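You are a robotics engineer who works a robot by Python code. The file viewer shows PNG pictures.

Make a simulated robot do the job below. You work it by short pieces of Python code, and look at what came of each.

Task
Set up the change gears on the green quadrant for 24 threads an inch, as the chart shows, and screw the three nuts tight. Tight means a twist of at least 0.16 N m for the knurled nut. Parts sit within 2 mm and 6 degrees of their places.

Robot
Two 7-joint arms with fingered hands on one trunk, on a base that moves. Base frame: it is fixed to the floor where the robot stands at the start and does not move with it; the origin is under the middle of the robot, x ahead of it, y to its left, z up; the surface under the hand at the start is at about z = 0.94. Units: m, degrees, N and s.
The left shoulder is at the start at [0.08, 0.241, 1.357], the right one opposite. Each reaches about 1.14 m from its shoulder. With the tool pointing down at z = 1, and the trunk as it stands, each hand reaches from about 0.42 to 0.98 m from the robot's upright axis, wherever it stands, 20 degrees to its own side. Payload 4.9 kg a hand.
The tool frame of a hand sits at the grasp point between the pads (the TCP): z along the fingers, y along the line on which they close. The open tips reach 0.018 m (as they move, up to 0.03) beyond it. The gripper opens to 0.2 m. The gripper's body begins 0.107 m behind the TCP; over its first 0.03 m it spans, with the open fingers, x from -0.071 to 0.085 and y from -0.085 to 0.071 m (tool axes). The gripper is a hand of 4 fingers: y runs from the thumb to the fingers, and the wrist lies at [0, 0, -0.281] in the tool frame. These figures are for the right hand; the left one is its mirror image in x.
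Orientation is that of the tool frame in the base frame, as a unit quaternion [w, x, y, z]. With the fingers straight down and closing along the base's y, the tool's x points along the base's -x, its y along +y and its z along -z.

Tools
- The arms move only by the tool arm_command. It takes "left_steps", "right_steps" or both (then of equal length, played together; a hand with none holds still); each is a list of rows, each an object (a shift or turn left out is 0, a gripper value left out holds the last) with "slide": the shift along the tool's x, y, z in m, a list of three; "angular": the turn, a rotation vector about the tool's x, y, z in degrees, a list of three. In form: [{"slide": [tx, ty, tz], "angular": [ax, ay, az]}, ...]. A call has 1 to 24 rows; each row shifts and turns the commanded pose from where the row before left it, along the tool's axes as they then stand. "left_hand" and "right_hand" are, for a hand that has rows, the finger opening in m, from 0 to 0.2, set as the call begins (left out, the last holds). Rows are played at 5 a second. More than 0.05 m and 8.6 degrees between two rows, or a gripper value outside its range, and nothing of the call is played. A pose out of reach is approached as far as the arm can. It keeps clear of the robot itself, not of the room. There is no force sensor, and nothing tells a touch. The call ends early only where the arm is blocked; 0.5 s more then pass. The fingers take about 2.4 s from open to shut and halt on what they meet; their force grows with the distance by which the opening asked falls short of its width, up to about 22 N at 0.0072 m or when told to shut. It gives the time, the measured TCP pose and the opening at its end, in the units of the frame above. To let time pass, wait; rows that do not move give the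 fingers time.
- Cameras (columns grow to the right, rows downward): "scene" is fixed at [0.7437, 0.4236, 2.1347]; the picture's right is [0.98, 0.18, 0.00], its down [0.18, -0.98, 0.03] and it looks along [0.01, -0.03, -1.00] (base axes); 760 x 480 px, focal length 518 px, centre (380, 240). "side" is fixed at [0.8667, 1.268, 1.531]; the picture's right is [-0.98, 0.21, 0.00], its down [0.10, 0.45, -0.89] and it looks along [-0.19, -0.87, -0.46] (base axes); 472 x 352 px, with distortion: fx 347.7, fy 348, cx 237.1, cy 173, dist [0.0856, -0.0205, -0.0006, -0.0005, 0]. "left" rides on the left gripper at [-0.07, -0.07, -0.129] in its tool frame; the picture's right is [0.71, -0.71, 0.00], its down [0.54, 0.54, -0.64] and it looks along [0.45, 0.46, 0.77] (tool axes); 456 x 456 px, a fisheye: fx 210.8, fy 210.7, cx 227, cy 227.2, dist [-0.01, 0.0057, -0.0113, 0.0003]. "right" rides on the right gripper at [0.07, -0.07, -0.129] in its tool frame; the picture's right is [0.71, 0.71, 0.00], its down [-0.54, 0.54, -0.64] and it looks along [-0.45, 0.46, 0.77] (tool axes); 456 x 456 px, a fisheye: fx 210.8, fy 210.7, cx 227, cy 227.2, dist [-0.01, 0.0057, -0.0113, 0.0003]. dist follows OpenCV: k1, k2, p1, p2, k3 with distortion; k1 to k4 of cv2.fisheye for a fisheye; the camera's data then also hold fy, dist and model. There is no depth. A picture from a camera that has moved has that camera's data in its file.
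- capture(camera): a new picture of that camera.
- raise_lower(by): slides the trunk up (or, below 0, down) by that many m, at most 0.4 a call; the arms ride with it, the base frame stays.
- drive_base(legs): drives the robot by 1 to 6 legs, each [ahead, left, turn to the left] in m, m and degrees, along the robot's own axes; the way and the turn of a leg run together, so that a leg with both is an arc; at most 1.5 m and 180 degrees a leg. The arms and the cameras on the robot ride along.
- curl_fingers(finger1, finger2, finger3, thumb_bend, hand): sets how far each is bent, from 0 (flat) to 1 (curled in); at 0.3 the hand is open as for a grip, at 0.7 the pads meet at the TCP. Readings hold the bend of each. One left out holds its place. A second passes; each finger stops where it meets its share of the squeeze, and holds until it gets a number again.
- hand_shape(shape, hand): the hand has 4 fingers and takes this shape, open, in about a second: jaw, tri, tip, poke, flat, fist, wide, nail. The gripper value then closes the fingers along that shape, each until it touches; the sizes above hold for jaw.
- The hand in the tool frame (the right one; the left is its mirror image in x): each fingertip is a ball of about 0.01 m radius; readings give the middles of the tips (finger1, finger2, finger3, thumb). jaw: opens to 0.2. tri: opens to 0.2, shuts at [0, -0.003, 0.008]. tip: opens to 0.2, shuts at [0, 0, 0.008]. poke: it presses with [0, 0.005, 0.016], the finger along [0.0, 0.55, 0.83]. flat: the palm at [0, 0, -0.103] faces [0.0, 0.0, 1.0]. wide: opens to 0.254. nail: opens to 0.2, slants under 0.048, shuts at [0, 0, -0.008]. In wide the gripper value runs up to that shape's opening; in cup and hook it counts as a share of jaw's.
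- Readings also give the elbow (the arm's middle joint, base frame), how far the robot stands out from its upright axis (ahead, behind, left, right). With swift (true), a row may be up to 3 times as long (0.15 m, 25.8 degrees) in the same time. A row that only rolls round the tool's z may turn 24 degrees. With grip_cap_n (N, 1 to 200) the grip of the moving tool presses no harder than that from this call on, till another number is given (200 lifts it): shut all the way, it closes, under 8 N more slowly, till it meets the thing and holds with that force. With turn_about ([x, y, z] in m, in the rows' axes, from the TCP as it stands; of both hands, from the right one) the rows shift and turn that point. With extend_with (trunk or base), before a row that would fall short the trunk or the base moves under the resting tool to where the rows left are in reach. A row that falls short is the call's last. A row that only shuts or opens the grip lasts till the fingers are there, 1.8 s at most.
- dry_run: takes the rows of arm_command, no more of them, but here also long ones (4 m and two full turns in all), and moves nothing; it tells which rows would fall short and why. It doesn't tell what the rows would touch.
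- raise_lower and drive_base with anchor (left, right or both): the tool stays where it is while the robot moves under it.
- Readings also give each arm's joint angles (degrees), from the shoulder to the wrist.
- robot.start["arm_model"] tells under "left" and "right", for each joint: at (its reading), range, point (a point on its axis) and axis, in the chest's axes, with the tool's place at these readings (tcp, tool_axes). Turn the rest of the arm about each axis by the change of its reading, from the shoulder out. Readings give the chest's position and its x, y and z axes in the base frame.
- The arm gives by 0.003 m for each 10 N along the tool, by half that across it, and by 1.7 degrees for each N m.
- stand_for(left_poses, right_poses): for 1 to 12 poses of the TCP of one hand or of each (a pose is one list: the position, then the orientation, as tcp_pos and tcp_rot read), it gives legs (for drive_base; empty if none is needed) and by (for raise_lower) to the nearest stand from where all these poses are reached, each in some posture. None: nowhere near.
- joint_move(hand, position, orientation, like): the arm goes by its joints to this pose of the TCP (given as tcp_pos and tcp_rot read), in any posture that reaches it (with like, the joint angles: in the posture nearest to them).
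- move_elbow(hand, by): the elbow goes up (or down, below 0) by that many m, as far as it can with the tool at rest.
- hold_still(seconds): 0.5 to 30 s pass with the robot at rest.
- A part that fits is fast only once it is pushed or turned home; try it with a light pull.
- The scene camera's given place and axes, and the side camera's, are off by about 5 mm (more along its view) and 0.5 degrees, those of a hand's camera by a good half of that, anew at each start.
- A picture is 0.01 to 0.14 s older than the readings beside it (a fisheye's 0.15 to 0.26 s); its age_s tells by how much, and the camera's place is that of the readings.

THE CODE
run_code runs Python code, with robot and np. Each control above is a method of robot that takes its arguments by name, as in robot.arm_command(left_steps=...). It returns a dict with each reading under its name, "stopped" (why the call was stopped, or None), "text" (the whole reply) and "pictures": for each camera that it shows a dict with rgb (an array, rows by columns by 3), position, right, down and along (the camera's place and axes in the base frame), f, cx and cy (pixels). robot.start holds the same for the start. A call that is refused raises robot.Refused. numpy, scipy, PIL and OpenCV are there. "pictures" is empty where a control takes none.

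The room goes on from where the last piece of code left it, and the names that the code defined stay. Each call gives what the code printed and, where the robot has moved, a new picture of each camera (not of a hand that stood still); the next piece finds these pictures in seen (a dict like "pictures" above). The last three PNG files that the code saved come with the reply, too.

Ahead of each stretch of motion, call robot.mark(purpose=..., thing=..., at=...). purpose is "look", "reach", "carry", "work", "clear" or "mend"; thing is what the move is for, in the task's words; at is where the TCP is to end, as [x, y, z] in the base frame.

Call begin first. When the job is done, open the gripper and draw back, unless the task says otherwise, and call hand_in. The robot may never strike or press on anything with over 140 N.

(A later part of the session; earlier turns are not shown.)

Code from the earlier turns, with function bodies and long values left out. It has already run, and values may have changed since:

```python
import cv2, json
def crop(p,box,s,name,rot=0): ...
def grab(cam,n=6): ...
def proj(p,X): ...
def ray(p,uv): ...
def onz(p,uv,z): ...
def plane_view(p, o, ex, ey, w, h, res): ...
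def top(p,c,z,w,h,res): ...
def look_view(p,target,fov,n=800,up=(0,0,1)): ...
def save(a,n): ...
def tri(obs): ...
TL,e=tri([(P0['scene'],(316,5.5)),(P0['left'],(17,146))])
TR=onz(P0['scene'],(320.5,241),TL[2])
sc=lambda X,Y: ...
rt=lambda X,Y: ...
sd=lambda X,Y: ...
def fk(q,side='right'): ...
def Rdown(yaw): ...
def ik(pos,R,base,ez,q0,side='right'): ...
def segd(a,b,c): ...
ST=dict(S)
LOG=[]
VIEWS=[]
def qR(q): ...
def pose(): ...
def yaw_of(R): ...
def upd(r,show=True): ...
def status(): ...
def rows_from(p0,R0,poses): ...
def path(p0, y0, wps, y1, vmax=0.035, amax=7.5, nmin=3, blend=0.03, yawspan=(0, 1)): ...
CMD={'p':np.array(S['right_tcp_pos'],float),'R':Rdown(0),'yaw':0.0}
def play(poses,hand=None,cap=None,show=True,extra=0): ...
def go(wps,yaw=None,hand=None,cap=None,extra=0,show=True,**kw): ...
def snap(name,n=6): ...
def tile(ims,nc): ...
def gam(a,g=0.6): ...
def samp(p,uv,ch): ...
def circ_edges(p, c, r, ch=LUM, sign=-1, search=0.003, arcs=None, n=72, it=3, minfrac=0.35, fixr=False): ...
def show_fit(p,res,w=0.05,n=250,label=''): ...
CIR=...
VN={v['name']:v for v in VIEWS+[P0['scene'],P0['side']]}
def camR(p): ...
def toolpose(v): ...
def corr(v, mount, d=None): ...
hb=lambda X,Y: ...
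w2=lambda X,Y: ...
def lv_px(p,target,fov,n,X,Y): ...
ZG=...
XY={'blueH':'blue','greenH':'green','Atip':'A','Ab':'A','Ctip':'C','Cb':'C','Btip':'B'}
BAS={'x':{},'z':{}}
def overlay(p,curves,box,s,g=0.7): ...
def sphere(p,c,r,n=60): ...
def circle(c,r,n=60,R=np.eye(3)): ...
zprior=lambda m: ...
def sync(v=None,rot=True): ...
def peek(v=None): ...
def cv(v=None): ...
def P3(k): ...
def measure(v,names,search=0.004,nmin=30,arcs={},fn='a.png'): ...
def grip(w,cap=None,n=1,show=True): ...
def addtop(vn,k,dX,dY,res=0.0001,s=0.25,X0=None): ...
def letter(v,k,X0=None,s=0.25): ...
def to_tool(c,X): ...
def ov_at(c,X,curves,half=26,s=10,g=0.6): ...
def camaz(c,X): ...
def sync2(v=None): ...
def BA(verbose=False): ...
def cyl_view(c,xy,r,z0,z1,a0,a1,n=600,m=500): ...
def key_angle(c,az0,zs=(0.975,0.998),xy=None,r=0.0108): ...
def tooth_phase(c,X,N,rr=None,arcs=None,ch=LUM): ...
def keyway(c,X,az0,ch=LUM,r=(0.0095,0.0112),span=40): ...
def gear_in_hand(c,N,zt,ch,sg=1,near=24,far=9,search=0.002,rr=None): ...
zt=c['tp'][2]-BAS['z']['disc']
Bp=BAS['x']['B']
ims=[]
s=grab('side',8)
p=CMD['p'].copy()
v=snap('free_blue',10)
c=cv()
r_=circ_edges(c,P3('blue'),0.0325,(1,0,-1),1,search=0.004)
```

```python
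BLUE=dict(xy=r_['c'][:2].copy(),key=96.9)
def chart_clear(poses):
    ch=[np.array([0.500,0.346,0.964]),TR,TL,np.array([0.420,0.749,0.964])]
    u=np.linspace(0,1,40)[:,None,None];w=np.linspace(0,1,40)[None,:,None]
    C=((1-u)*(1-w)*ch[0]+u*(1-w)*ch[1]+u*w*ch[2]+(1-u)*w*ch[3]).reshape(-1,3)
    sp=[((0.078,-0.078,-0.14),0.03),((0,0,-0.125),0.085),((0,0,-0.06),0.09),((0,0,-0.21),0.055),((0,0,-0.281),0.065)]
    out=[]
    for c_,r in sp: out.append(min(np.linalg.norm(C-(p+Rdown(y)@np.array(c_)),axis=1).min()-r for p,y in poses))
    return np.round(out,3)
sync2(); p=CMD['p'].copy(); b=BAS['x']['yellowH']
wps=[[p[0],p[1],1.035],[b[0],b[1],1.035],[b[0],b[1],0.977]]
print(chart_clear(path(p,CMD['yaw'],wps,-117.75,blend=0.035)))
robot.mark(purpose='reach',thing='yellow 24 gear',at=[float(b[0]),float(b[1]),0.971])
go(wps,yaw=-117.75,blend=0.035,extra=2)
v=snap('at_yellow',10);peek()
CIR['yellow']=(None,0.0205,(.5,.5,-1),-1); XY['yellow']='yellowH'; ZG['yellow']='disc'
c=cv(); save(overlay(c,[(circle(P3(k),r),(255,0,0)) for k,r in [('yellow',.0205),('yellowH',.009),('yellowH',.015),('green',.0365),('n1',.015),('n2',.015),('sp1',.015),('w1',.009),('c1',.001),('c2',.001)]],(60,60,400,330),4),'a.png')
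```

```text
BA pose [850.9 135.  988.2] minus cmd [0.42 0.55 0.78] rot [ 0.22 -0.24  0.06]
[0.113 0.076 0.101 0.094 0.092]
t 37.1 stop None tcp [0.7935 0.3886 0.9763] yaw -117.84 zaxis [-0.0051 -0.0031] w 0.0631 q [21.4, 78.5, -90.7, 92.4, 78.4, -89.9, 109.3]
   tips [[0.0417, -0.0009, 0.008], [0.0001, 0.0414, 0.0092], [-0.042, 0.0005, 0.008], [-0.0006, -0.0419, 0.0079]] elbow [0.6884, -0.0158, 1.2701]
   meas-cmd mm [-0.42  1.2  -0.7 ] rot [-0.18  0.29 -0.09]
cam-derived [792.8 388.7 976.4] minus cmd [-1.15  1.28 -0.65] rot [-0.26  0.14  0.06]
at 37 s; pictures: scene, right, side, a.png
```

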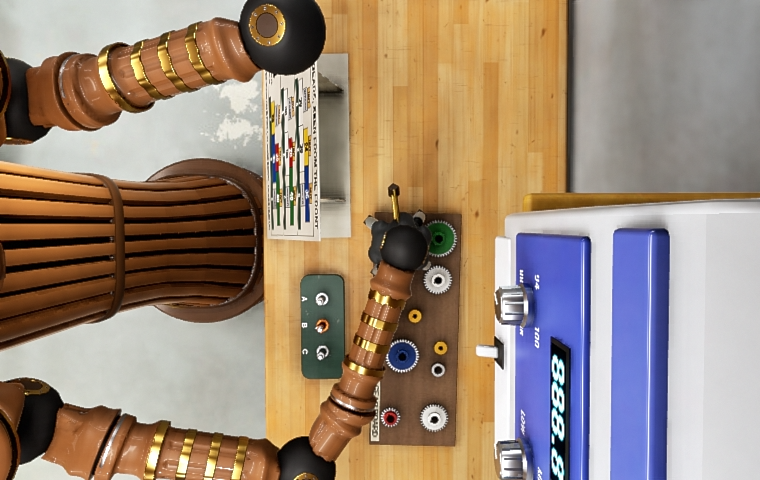

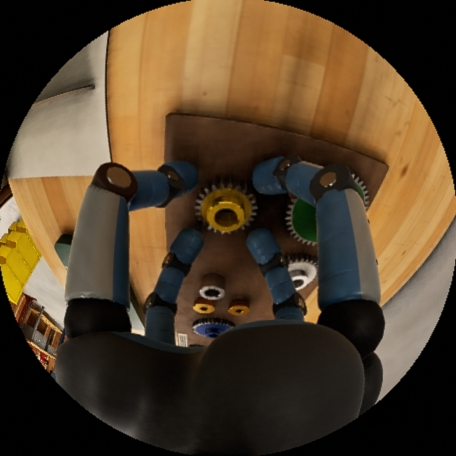

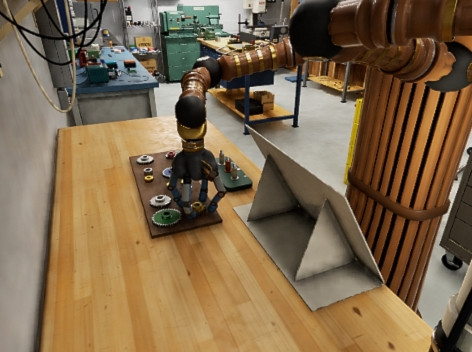

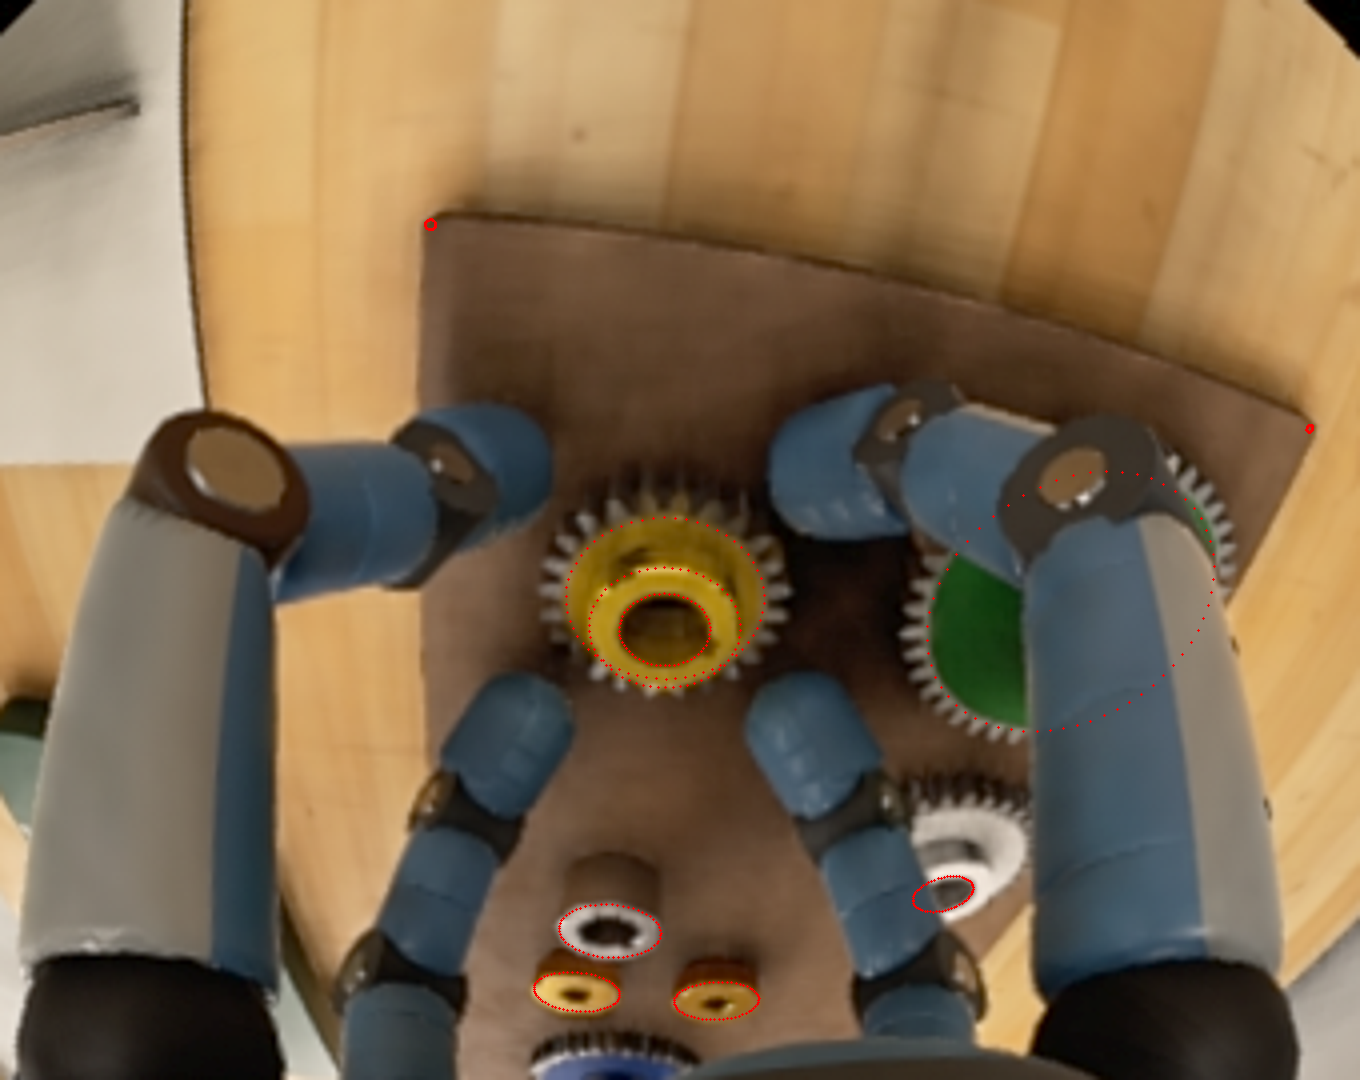

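```python
measure(v,['yellow','yellowH','green','sp1','n1','n2'],search=0.002,fn='b.png',arcs={'green':[(140,275),(40,75)]},nmin=25)
BA(); sync2(); c=cv(); b=BAS['x']['yellowH']
print(np.round(b*1e3,2),BAS['z'],tooth_phase(c,P3('yellow'),24))
go([b[0],b[1],0.9698],yaw=-117.75,vmax=0.004,extra=2)
v=snap('low_yellow',8);peek()
measure(v,['yellow','yellowH','green','sp1','n1','n2'],search=0.002,fn=None,arcs={'green':[(140,275),(40,75)]},nmin=25)
BA(); print('low pose',np.round(cv()['tp']*1e3,2),np.round(CMD['p']*1e3,2))
grip(0.0,6,4)
v=snap('grip_yellow',10);peek()
measure(v,['green','sp1','n1','n2'],search=0.002,fn=None,arcs={'green':[(140,275),(40,75)]},nmin=25)
BA(); c=cv(); print('grip pose',np.round(c['tp']*1e3,2))
save(overlay(c,[(circle(P3(k),r),(255,0,0)) for k,r in [('yellow',.0205),('yellowH',.009),('yellowH',.015)]],(160,150,300,270),8,0.6),'a.png')
```

```text
yellow d [-0.2  0.2] r 20.6 55 0.18 True
yellowH d [-0.1 -0.4] r 9.2 68 0.15 True
green d [-0.1  1.4] r 36.7 26 0.16 True
sp1 d [-0.3 -0.6] r 15.1 53 0.33 True
n1 d [-0.3 -1.7] r 14.9 55 0.29 True
n2 d [-0.3 -0.1] r 15.5 36 0.31 True
mount mm [ 1.56  0.03 -0.26] deg [-0.24 -0.02 -0.37] sd [0.6  0.61 0.49] [0.09 0.07 0.13] rms 0.49
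  lift_blue [ 0.1  -0.34  0.47] [0.   0.   0.02]
  free_blue [-0.26  0.09 -0.56] [-0.01 -0.    0.01]
  at_yellow [ 0.42 -0.62 -0.86] [ 0.03 -0.01  0.01]
BA pose [793.2 388.1 975.5] minus cmd [-0.72  0.66 -1.5 ] rot [-0.23  0.13  0.06]
[794.04 387.2 ] {'col': 0.965908934712391, 'tip': 1.0193307853195686, 'disc': 0.9635468987924981, 'hub': 0.9732330356836072, 'bush': 0.9954231763525607, 'brd': 0.95017844519127, 'nut': 0.9664854612616768, 'sp': 0.9728051897061792, 'plate': 0.9635790242229162} (9.96, 11.3)
t 38.3 stop None tcp [0.7939 0.3878 0.9717] yaw -117.74 zaxis [ 0.0027 -0.0007] w 0.0637 q [21.7, 78.1, -90.9, 92.7, 77.7, -89.4, 109.2]
   tips [[0.0417, -0.0009, 0.008], [0.0002, 0.0408, 0.0075], [-0.042, 0.0005, 0.008], [-0.0006, -0.0419, 0.0079]] elbow [0.6857, -0.0177, 1.2648]
   meas-cmd mm [-0.14  0.6   1.9 ] rot [-0.04 -0.16  0.01]
cam-derived [794.8 387.1 971.8] minus cmd [ 0.76 -0.1   2.01] rot [-0.07 -0.17  0.07]
yellow d [ 0.5 -0.5] r 20.7 57 0.21 True
yellowH d [ 0.5 -0.7] r 9.1 67 0.22 True
green d [ 0.6 -0. ] r 36.5 27 0.14 True
sp1 d [ 0.8 -1.5] r 14.7 62 0.32 True
n1 d [ 1.  -1.7] r 15.1 46 0.32 True
n2 d [ 1.1 -2.2] r 14.6 31 0.3 True
mount mm [ 1.51  0.11 -0.26] deg [-0.24 -0.01 -0.35] sd [0.59 0.61 0.49] [0.09 0.07 0.13] rms 0.48
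  free_blue [-0.24  0.09 -0.52] [-0.01 -0.    0.01]
  at_yellow [ 0.5  -0.62 -0.71] [ 0.02 -0.01  0.02]
  low_yellow [-0.26  0.04 -0.62] [ 0.03 -0.   -0.03]
low pose [794.54 387.13 971.19] [794.04 387.2  969.8 ]
t 39.6 stop None tcp [0.7935 0.388  0.9716] yaw -117.74 zaxis [0. 0.] w 0.0465 q [21.8, 78.1, -90.9, 92.6, 77.9, -89.4, 109.1]
   tips [[0.0334, -0.0002, 0.0076], [-0.0003, 0.0335, 0.0081], [-0.0324, -0.0002, 0.0081], [0.0004, -0.0322, 0.0079]] elbow [0.6857, -0.0177, 1.2648]
cam-derived [794.1 386.4 972.2] minus cmd [ 0.04 -0.8   2.41] rot [-0.07 -0.01  0.04]
green d [ 0.2 -1.1] r 36.5 23 0.18 False
sp1 d [ 0.2 -2.7] r 14.7 62 0.24 True
n1 d [ 0.7 -3.6] r 14.9 36 0.32 True
n2 d [ 0.7 -3.5] r 15.1 36 0.24 True
mount mm [ 1.44  0.16 -0.26] deg [-0.23 -0.01 -0.36] sd [0.59 0.6  0.49] [0.09 0.07 0.12] rms 0.48
  at_yellow [ 0.45 -0.75 -0.56] [ 0.02 -0.01  0.02]
  low_yellow [-0.31 -0.1  -0.47] [ 0.03 -0.   -0.03]
  grip_yellow [ 0.17  0.56 -0.98] [0.03 0.01 0.  ]
grip pose [794.25 386.96 971.24]
at 40 s; pictures: scene, right, side, b.png, a.png
```

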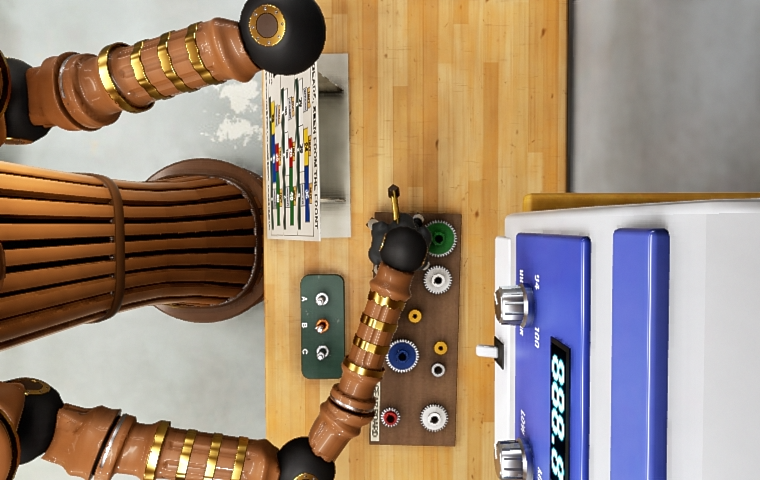

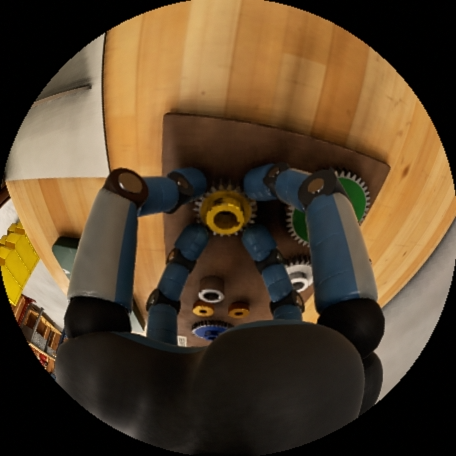

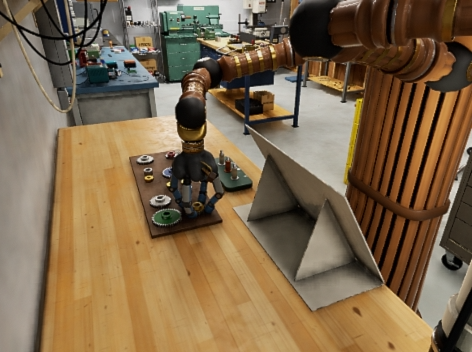

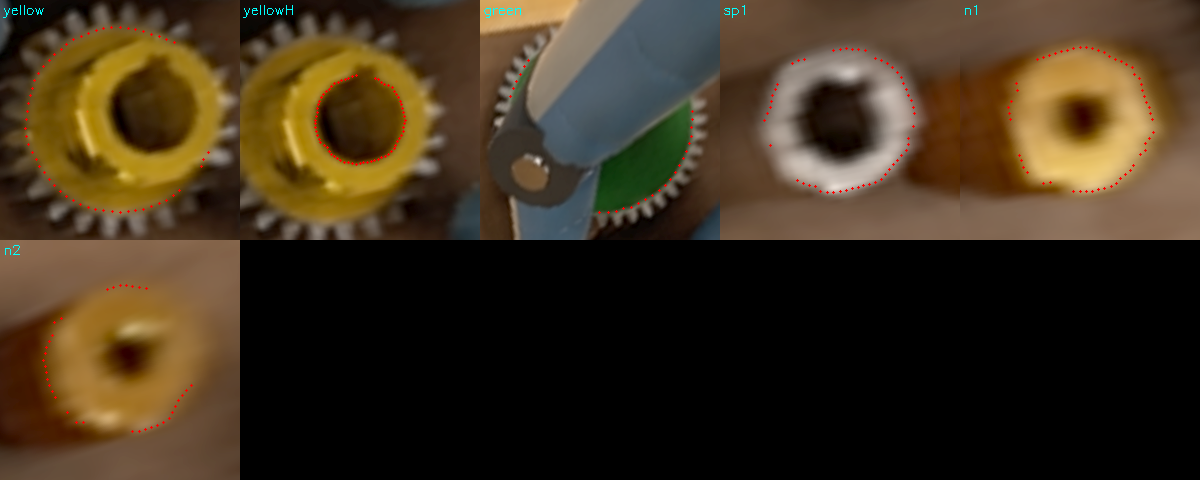

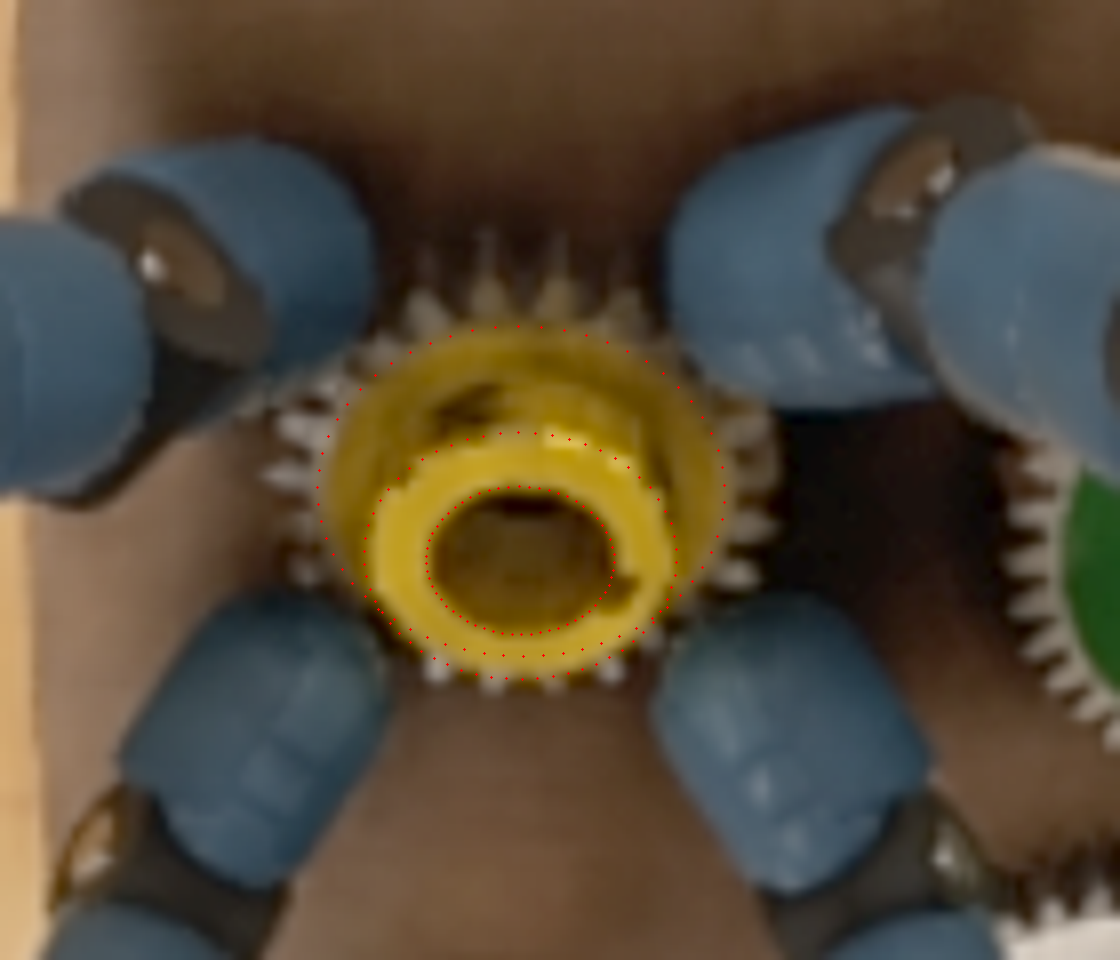

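```python
def hub_in_hand(c,zt,ch,r=0.009,search=0.003,xy=(0,0)):
    X=c['tp']+c['TR']@np.array([xy[0],xy[1],zt]); return circ_edges(c,X,r,ch,1,search=search)
zh_t=c['tp'][2]-BAS['z']['hub']; zd_t=c['tp'][2]-BAS['z']['disc']
r0=hub_in_hand(c,zh_t,(.6,.6,0)); print(np.round(to_tool(c,r0['c'])*1e3,2),r0['r'],tooth_phase(c,[*r0['c'][:2],BAS['z']['disc']],24),yaw_of(c['TR']))
Ap=BAS['x']['A']
robot.mark(purpose='carry',thing='yellow 24 gear onto stud A',at=[float(Ap[0]),float(Ap[1]),0.984])
p=CMD['p'].copy()
go([p[0],p[1],p[2]+0.025],vmax=0.008,extra=2)
v=snap('lift_yellow',8);peek(); c=cv()
r1=hub_in_hand(c,zh_t,(.6,.6,0)); print(np.round(to_tool(c,r1['c'])*1e3,2),r1['r'])
save(overlay(c,[(circle(c['tp']+c['TR']@(to_tool(cv(VN['grip_yellow']),r0['c'])+[0,0,dz]),r,60,c['TR']),(255,0,0)) for dz,r in[(0,.009),(0,.015),(zd_t-zh_t,.0205)]],(160,150,300,270),8,0.6),'a.png')
```

```text
[ 0.02  0.13 -2.26] 0.00906028993329781 (9.81, 7.3) -117.70797677852518
t 41.7 stop None tcp [0.7937 0.3868 0.9961] yaw -117.74 zaxis [0. 0.] w 0.0106 q [21.9, 79.4, -89.7, 93.3, 79.2, -90.7, 109.5]
   tips [[0.0186, -0.0006, 0.0093], [-0.0003, 0.0184, 0.0086], [-0.016, -0.0001, 0.009], [-0.0002, -0.0136, 0.0071]] elbow [0.6888, -0.0171, 1.2806]
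   meas-cmd mm [-0.34 -0.4   1.3 ] rot [0.   0.   0.01]
cam-derived [793.4 386.  995.5] minus cmd [-0.61 -1.21  0.7 ] rot [-0.03 -0.11  0.05]
[-1.1   1.08 -2.26] 0.008732147821329996
at 42 s; pictures: scene, right, side, a.png
```

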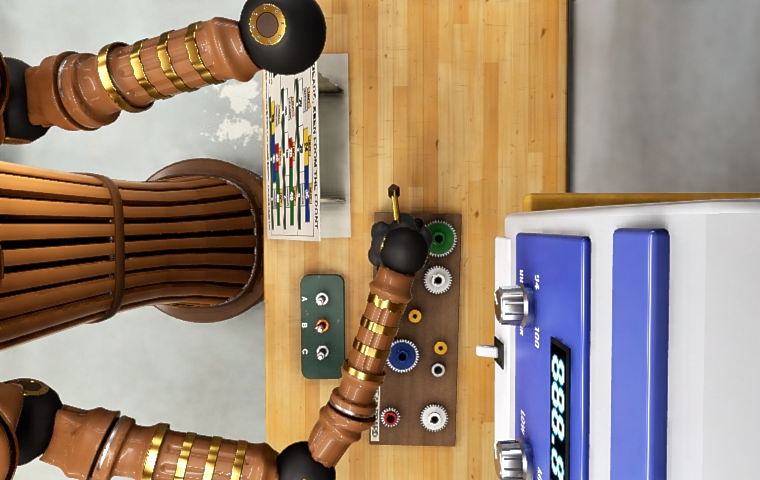

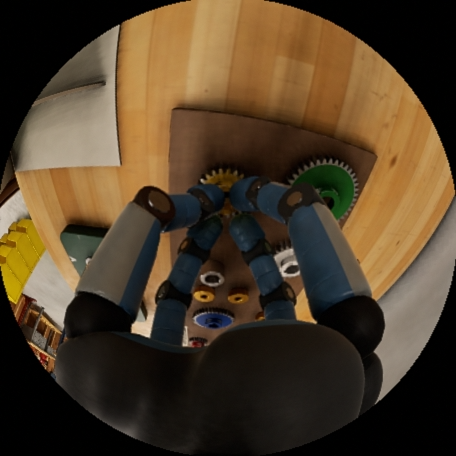

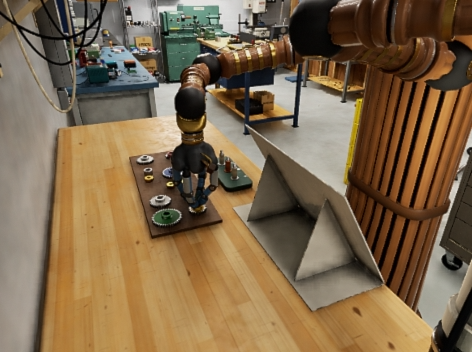

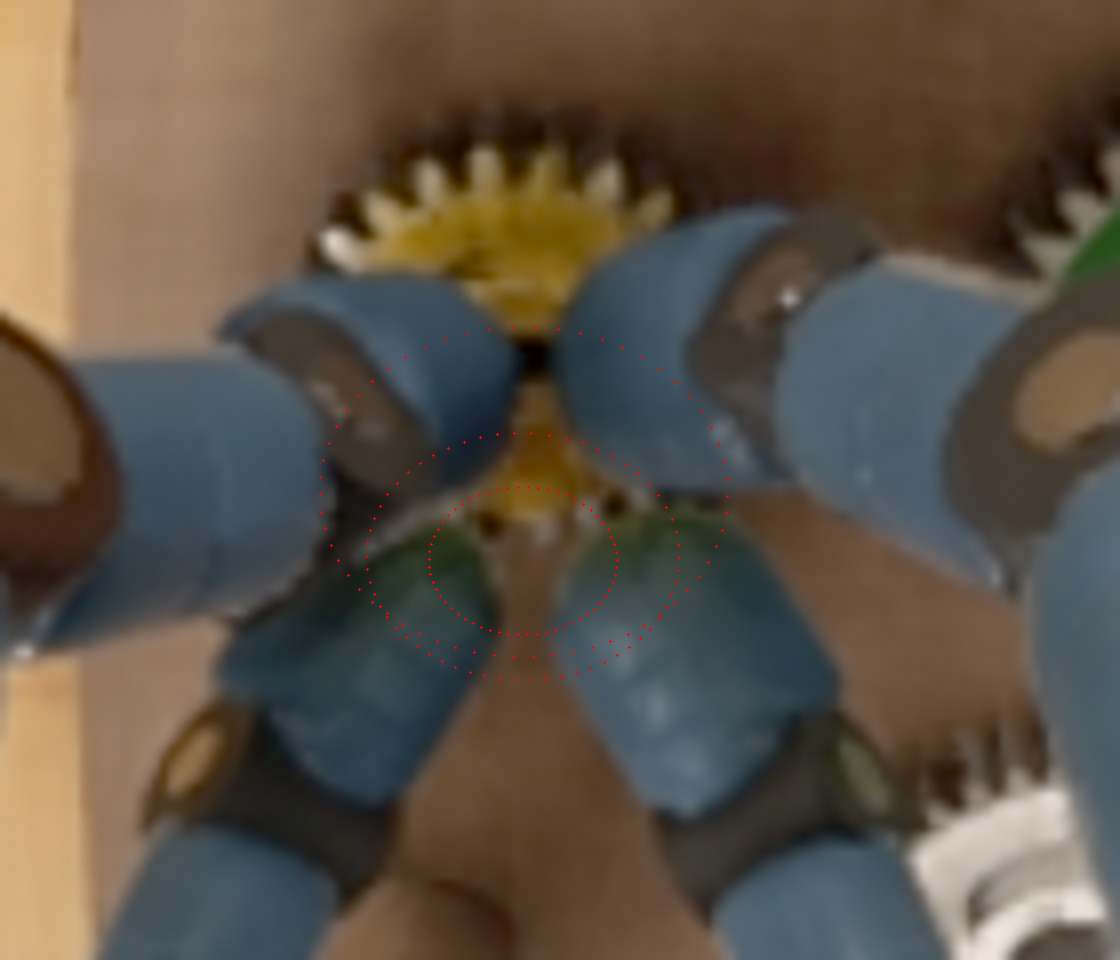

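```python
for L in LOG: print(L['time'],L['right_width'],L['right_bend'],np.round([np.hypot(t[0],t[1])*1e3 for t in L['right_fingertips']],1),np.round([t[2]*1e3 for t in L['right_fingertips']],1),L['right_tcp_pos'][2])
print(LOG[-2]['text'][-400:])
ims=[]
for vn in ['low_yellow','grip_yellow']:
    cc=cv(VN[vn]); ims.append(overlay(cc,[(sphere(cc,cc['tp']+cc['TR']@t,0.01),(255,0,0)) for t in cc['tips']]+[(circle(P3('yellow'),0.026,90),(0,255,0)),(circle(P3('yellow')-[0,0,.01],0.026,90),(0,255,255))],(170,160,280,265),7,0.55))
save(tile(ims,2),'a.png')
```

```text
2.6 0.0556 [0.61, 0.61, 0.61, 0.58] [33.7 32.1 33.4 37.8] [7.2 6.4 6.4 7.1] 1.0999
5.1 0.05 [0.6, 0.6, 0.6, 0.6] [33.5 34.5 34.5 35. ] [7.8 8.  8.1 7.7] 1.1003
9.4 0.042 [0.62, 0.62, 0.62, 0.61] [31.  30.  29.5 31. ] [7.7 8.1 8.  8. ] 1.0359
10.5 0.042 [0.62, 0.62, 0.62, 0.61] [31.  30.  29.5 31. ] [7.7 8.1 8.  8. ] 0.9917
12.3 0.0162 [0.67, 0.68, 0.68, 0.67] [16.3 15.  15.9 17.4] [7.6 6.8 6.9 7.3] 0.9917
17.4 0.0162 [0.67, 0.68, 0.68, 0.67] [16.8 15.2 15.9 17.4] [7.2 8.  6.9 7.3] 1.0951
18.7 0.0164 [0.68, 0.68, 0.68, 0.67] [16.8 15.2 15.9 17.4] [7.2 8.  6.9 7.3] 1.0609
21.4 0.016 [0.68, 0.68, 0.68, 0.66] [16.8 15.2 15.9 17.4] [7.2 8.  6.9 7.3] 1.0023
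23.2 0.0486 [0.6, 0.6, 0.6, 0.6] [33.8 35.6 33.6 33.2] [8.  8.9 7.8 7.9] 1.0025
26.9 0.0426 [0.61, 0.61, 0.61, 0.62] [32.4 30.7 32.1 30.8] [8.4 7.7 7.9 7.9] 0.9889
27.9 0.0426 [0.61, 0.61, 0.61, 0.62] [32.4 30.7 32.1 30.8] [8.4 7.7 7.9 7.9] 0.9822
29.6 0.0218 [0.66, 0.65, 0.65, 0.66] [20.2 21.9 21.7 21.6] [7.2 7.7 8.1 9.1] 0.9827
31.5 0.0195 [0.68, 0.68, 0.68, 0.67] [16.7 17.8 17.  14.9] [5.7 5.8 6.7 5.7] 1.0119
33.0 0.0194 [0.68, 0.68, 0.68, 0.67] [16.7 17.8 17.  14.9] [5.7 5.8 6.7 5.7] 0.988
34.2 0.0639 [0.57, 0.57, 0.57, 0.57] [41.7 42.6 42.  41.9] [8.  8.1 8.  7.9] 0.9882
37.1 0.0631 [0.57, 0.57, 0.57, 0.57] [41.7 41.4 42.  41.9] [8.  9.2 8.  7.9] 0.9763
38.3 0.0637 [0.57, 0.57, 0.57, 0.57] [41.7 40.8 42.  41.9] [8.  7.5 8.  7.9] 0.9717
39.6 0.0465 [0.61, 0.6, 0.61, 0.61] [33.4 33.5 32.4 32.2] [7.6 8.1 8.1 7.9] 0.9716
41.7 0.0106 [0.66, 0.66, 0.67, 0.68] [18.6 18.4 16.  13.6] [9.3 8.6 9.  7.1] 0.9961
8.1, -90.9, 92.6, 77.9, -89.4, 109.1]
right_elbow: [0.6857, -0.0177, 1.2648]
right joints allow a turn about the tool's z of: [70.0, -280.0]
trunk travel left (down, up): [-0.379, 0.461]
robot x, y, heading: [0.1266, 0.2504, 10.1]
stands out: [0.755, 0.3, 0.799, 0.436]
chest position: [0.1339, 0.253, 1.3591]
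chest axes: [[0.9835, 0.1806, -0.0048], [-0.1806, 0.9836, -0.0014], [0.0045, 0.0022, 1.0]]
at 42 s; pictures: a.png
```

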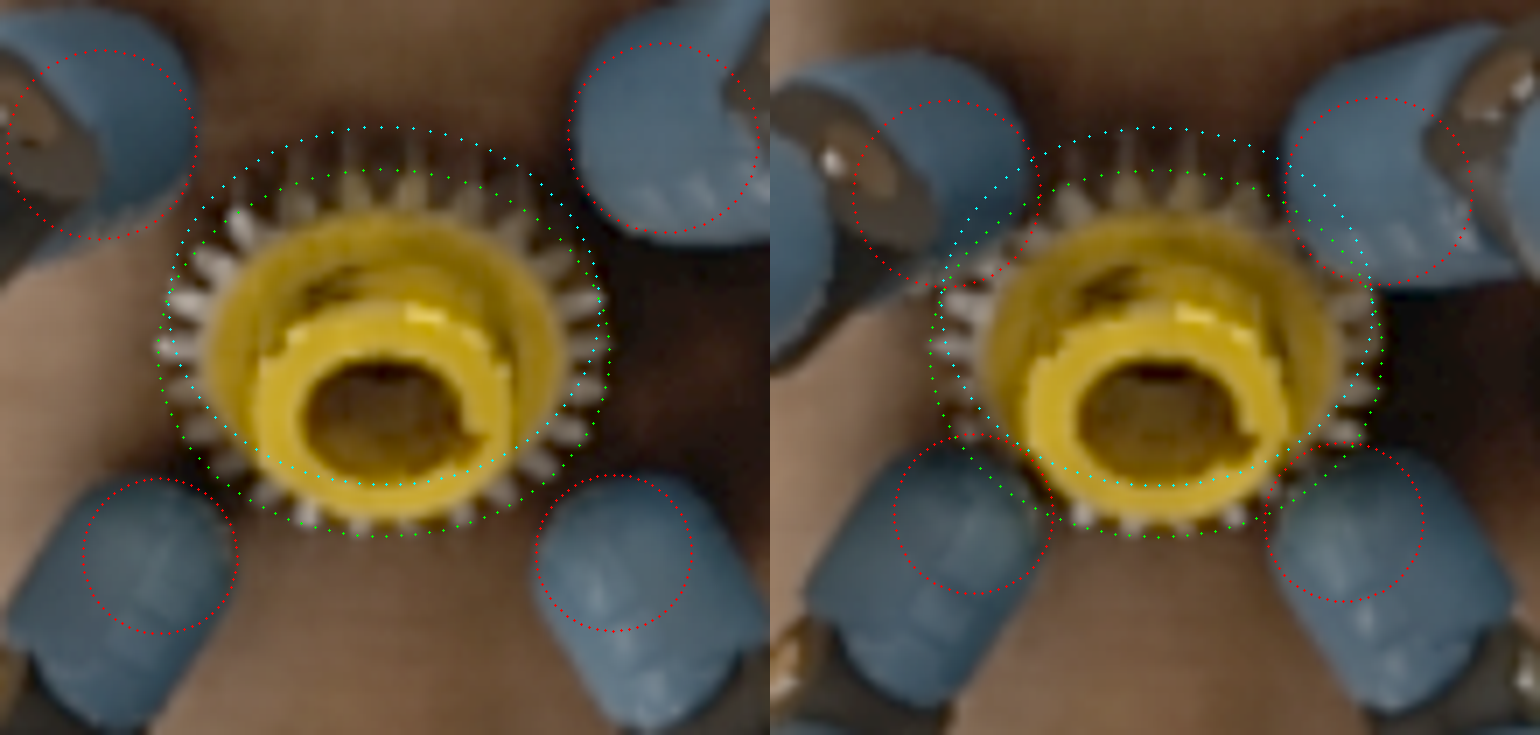

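```python
robot.mark(purpose='mend',thing='yellow 24 gear, missed by the first grip',at=[0.794,0.387,0.971])
r=upd(robot.hold_still(seconds=0.5)); print(r['right_bend'])
v=snap('still_yellow',6); crop(v,(160,150,300,270),7,'a.png')
```

```text
t 42.4 stop None tcp [0.7937 0.3868 0.9961] yaw -117.74 zaxis [0. 0.] w 0.0 q [21.9, 79.4, -89.7, 93.3, 79.2, -90.7, 109.5]
   tips [[0.012, 0.0, 0.0109], [0.0001, 0.0119, 0.0101], [-0.012, 0.0008, 0.0112], [-0.0004, -0.0097, 0.0103]] elbow [0.6888, -0.0171, 1.2806]
[0.67, 0.68, 0.68, 0.7]
at 43 s; pictures: scene, right, side, a.png
```

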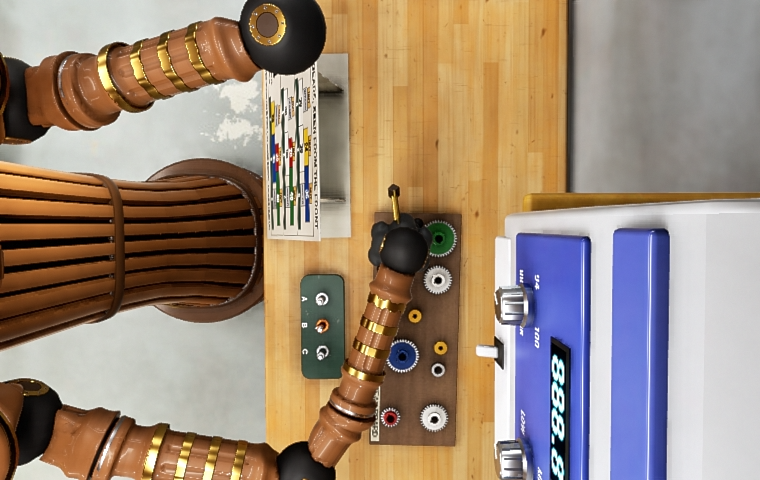

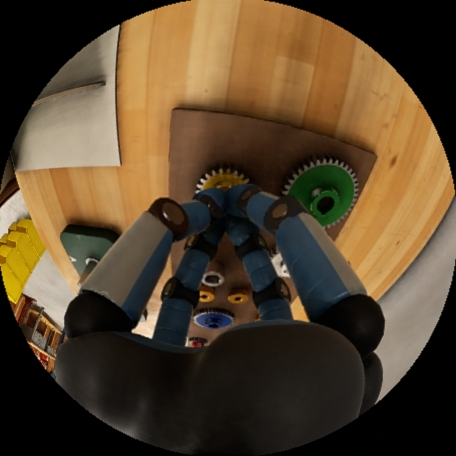

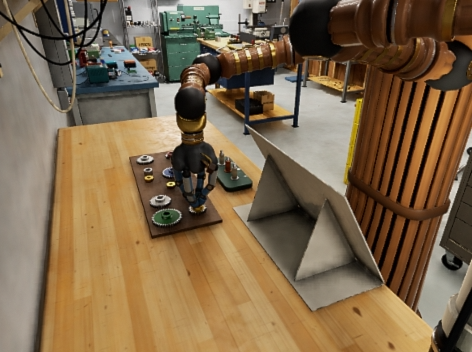

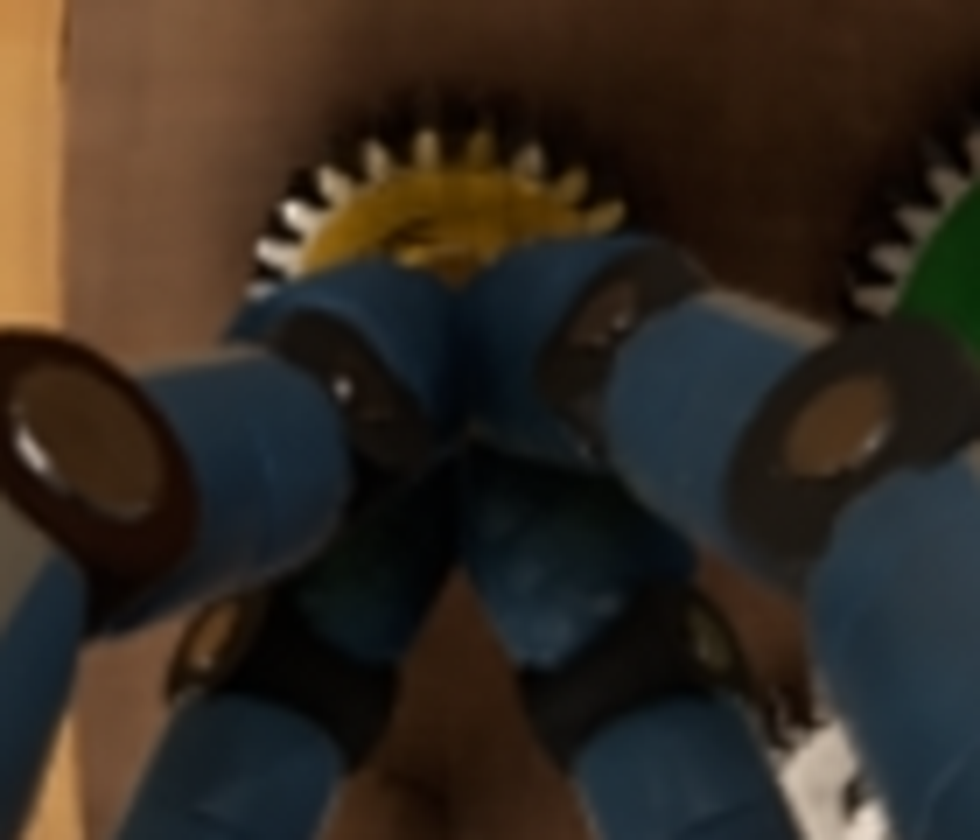

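```python
measure(v,['green','sp1','n1','n2'],search=0.002,fn=None,nmin=25)
BA(); print(np.round(cv()['tp']*1e3,2),np.round(CMD['p']*1e3,2))
cc=cv(VN['start'])
ims=[ov_at(cc,cc['tp']+cc['TR']@t,[(sphere(cc,cc['tp']+cc['TR']@t,0.01),(255,0,0))],30,9,0.7) for t in np.array([[.11,0,.008],[0,-.11,.008],[0,.11,.008],[-.11,0,.008]])]
save(tile(ims,2),'a.png')
```

```text
green d [-1.  -0.8] r 36.4 49 0.12 True
sp1 d [-0.4 -1.1] r 14.4 50 0.26 True
n1 d [-1.1 -1.6] r 15.3 44 0.27 True
n2 d [-0.2 -1. ] r 14.8 48 0.28 True
mount mm [ 1.37  0.16 -0.27] deg [-0.22 -0.   -0.38] sd [0.59 0.6  0.49] [0.09 0.07 0.12] rms 0.48
  low_yellow [-0.42 -0.23 -0.47] [ 0.03 -0.   -0.03]
  grip_yellow [ 0.06  0.51 -0.91] [ 0.03  0.01 -0.  ]
  still_yellow [ 0.59  0.54 -0.16] [ 0.02 -0.01 -0.  ]
[794.03 386.53 995.35] [794.04 387.2  994.8 ]
at 43 s; pictures: a.png
```

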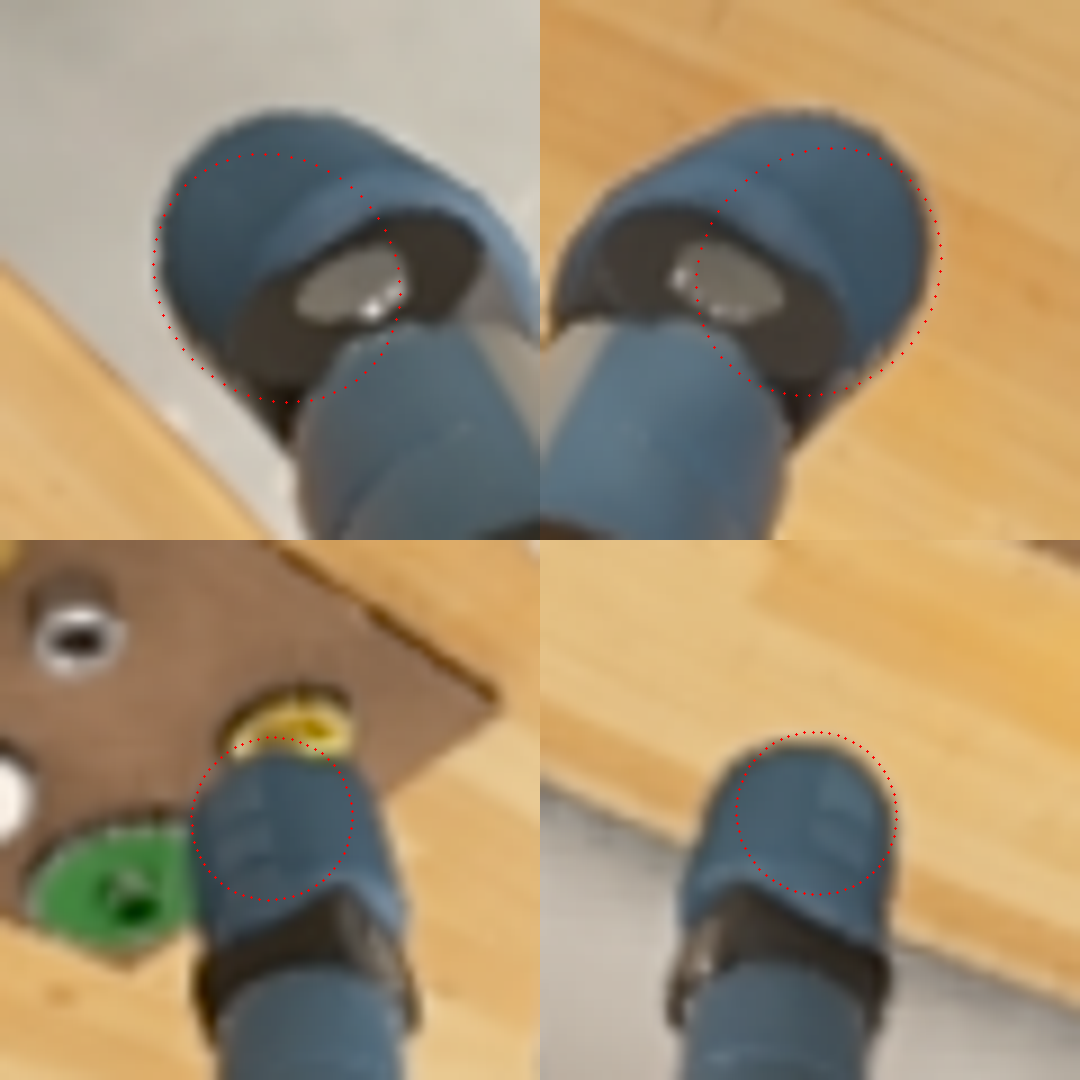

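```python
sync2(); b=BAS['x']['yellowH']
grip(0.060,8,1)
go([b[0],b[1],0.9685],yaw=-117.75,vmax=0.008,extra=2)
v=snap('low_yellow2',8)
measure(v,['yellow','yellowH','green','sp1','n1','n2'],search=0.002,fn=None,arcs={'green':[(140,275),(40,75)]},nmin=25)
BA(); print('low pose',np.round(cv()['tp']*1e3,2),np.round(CMD['p']*1e3,2))
grip(0.0,8,1)
for i in range(2): upd(robot.hold_still(seconds=0.5))
v=snap('grip_yellow2',10)
measure(v,['green','sp1','n1','n2'],search=0.002,fn=None,arcs={'green':[(140,275),(40,75)]},nmin=20)
BA(); c=cv(); print('grip pose',np.round(c['tp']*1e3,2))
save(overlay(c,[(circle(P3(k),r),(255,0,0)) for k,r in [('yellow',.0205),('yellowH',.009),('yellowH',.015)]],(160,150,300,270),8,0.6),'a.png')
```

```text
BA pose [794.  386.5 995.3] minus cmd [-0.01 -0.67  0.55] rot [-0.   -0.12  0.06]
t 46.1 stop None tcp [0.7937 0.3868 0.9961] yaw -117.74 zaxis [0. 0.] w 0.0602 q [21.9, 79.4, -89.7, 93.3, 79.2, -90.7, 109.5]
   tips [[0.0385, 0.0001, 0.0081], [-0.0003, 0.0396, 0.0081], [-0.0393, 0.0005, 0.0095], [-0.0002, -0.0402, 0.0081]] elbow [0.6888, -0.0171, 1.2806]
t 48.0 stop None tcp [0.7927 0.387  0.9706] yaw -117.74 zaxis [ 0.001  -0.0017] w 0.0604 q [21.6, 78.2, -91.4, 92.4, 78.0, -89.1, 109.2]
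   tips [[0.0385, 0.0001, 0.0081], [-0.0003, 0.0396, 0.0081], [-0.0405, -0.0006, 0.0079], [-0.0002, -0.0402, 0.0081]] elbow [0.6865, -0.0183, 1.27]
   meas-cmd mm [-1.27  0.24  2.1 ] rot [-0.1  -0.06  0.01]
yellow d [-0.2  1.1] r 20.5 53 0.19 True
yellowH d [-0.3  1. ] r 9.1 67 0.15 True
green d [ 1.3 -0.4] r 36.4 27 0.15 True
sp1 d [ 0.9 -1.1] r 14.9 48 0.28 True
n1 d [ 0.9 -2.3] r 14.8 47 0.31 True
n2 d [ 0.7 -1.4] r 15.0 39 0.28 True
mount mm [ 1.36  0.21 -0.27] deg [-0.21 -0.   -0.37] sd [0.58 0.6  0.49] [0.09 0.07 0.12] rms 0.51
  grip_yellow [ 0.07  0.52 -0.89] [ 0.02  0.01 -0.  ]
  still_yellow [ 0.63  0.55 -0.1 ] [ 0.02 -0.01 -0.  ]
  low_yellow2 [ 0.18 -1.06 -0.65] [ 0.07  0.05 -0.01]
low pose [793.95 386.27 971.05] [793.97 386.76 968.5 ]
t 48.7 stop None tcp [0.7921 0.388  0.9719] yaw -117.74 zaxis [-0.0027  0.0007] w 0.0468 q [21.6, 78.2, -91.3, 92.4, 78.1, -89.1, 109.2]
   tips [[0.034, 0.0, 0.0084], [-0.0003, 0.0352, 0.0077], [-0.0342, 0.0005, 0.008], [-0.0004, -0.0329, 0.0089]] elbow [0.6865, -0.0183, 1.27]
t 49.2 stop None tcp [0.7935 0.3879 0.9704] yaw -117.74 zaxis [-0.0055  0.0014] w 0.0485 q [21.7, 78.1, -91.3, 92.4, 78.1, -89.0, 109.1]
   tips [[0.0333, 0.0002, 0.0074], [0.001, 0.0328, 0.0072], [-0.0326, -0.0008, 0.0084], [0.0008, -0.032, 0.0083]] elbow [0.6853, -0.0194, 1.2703]
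t 49.7 stop None tcp [0.7935 0.3879 0.9705] yaw -117.74 zaxis [-0.0038  0.0024] w 0.0483 q [21.7, 78.1, -91.4, 92.5, 78.0, -88.9, 109.2]
   tips [[0.0333, 0.0002, 0.0074], [0.001, 0.0328, 0.0072], [-0.0326, -0.0008, 0.0084], [0.0008, -0.032, 0.0083]] elbow [0.6853, -0.0194, 1.2703]
green d [ 0.4 -0.7] r 36.6 23 0.15 True
sp1 d [-0.  -2.4] r 15.0 57 0.29 True
n1 d [-0.3 -3.1] r 15.1 45 0.3 True
n2 d [ 0.1 -3.4] r 15.0 48 0.28 True
mount mm [ 1.31  0.23 -0.27] deg [-0.21 -0.   -0.39] sd [0.58 0.6  0.49] [0.09 0.07 0.12] rms 0.51
  still_yellow [ 0.56  0.52 -0.01] [ 0.02 -0.01 -0.  ]
  low_yellow2 [ 0.11 -1.11 -0.55] [ 0.07  0.05 -0.01]
  grip_yellow2 [ 0.45  0.27 -1.04] [0.04 0.   0.02]
grip pose [792.61 388.02 970.87]
at 50 s; pictures: scene, right, side, a.png
```

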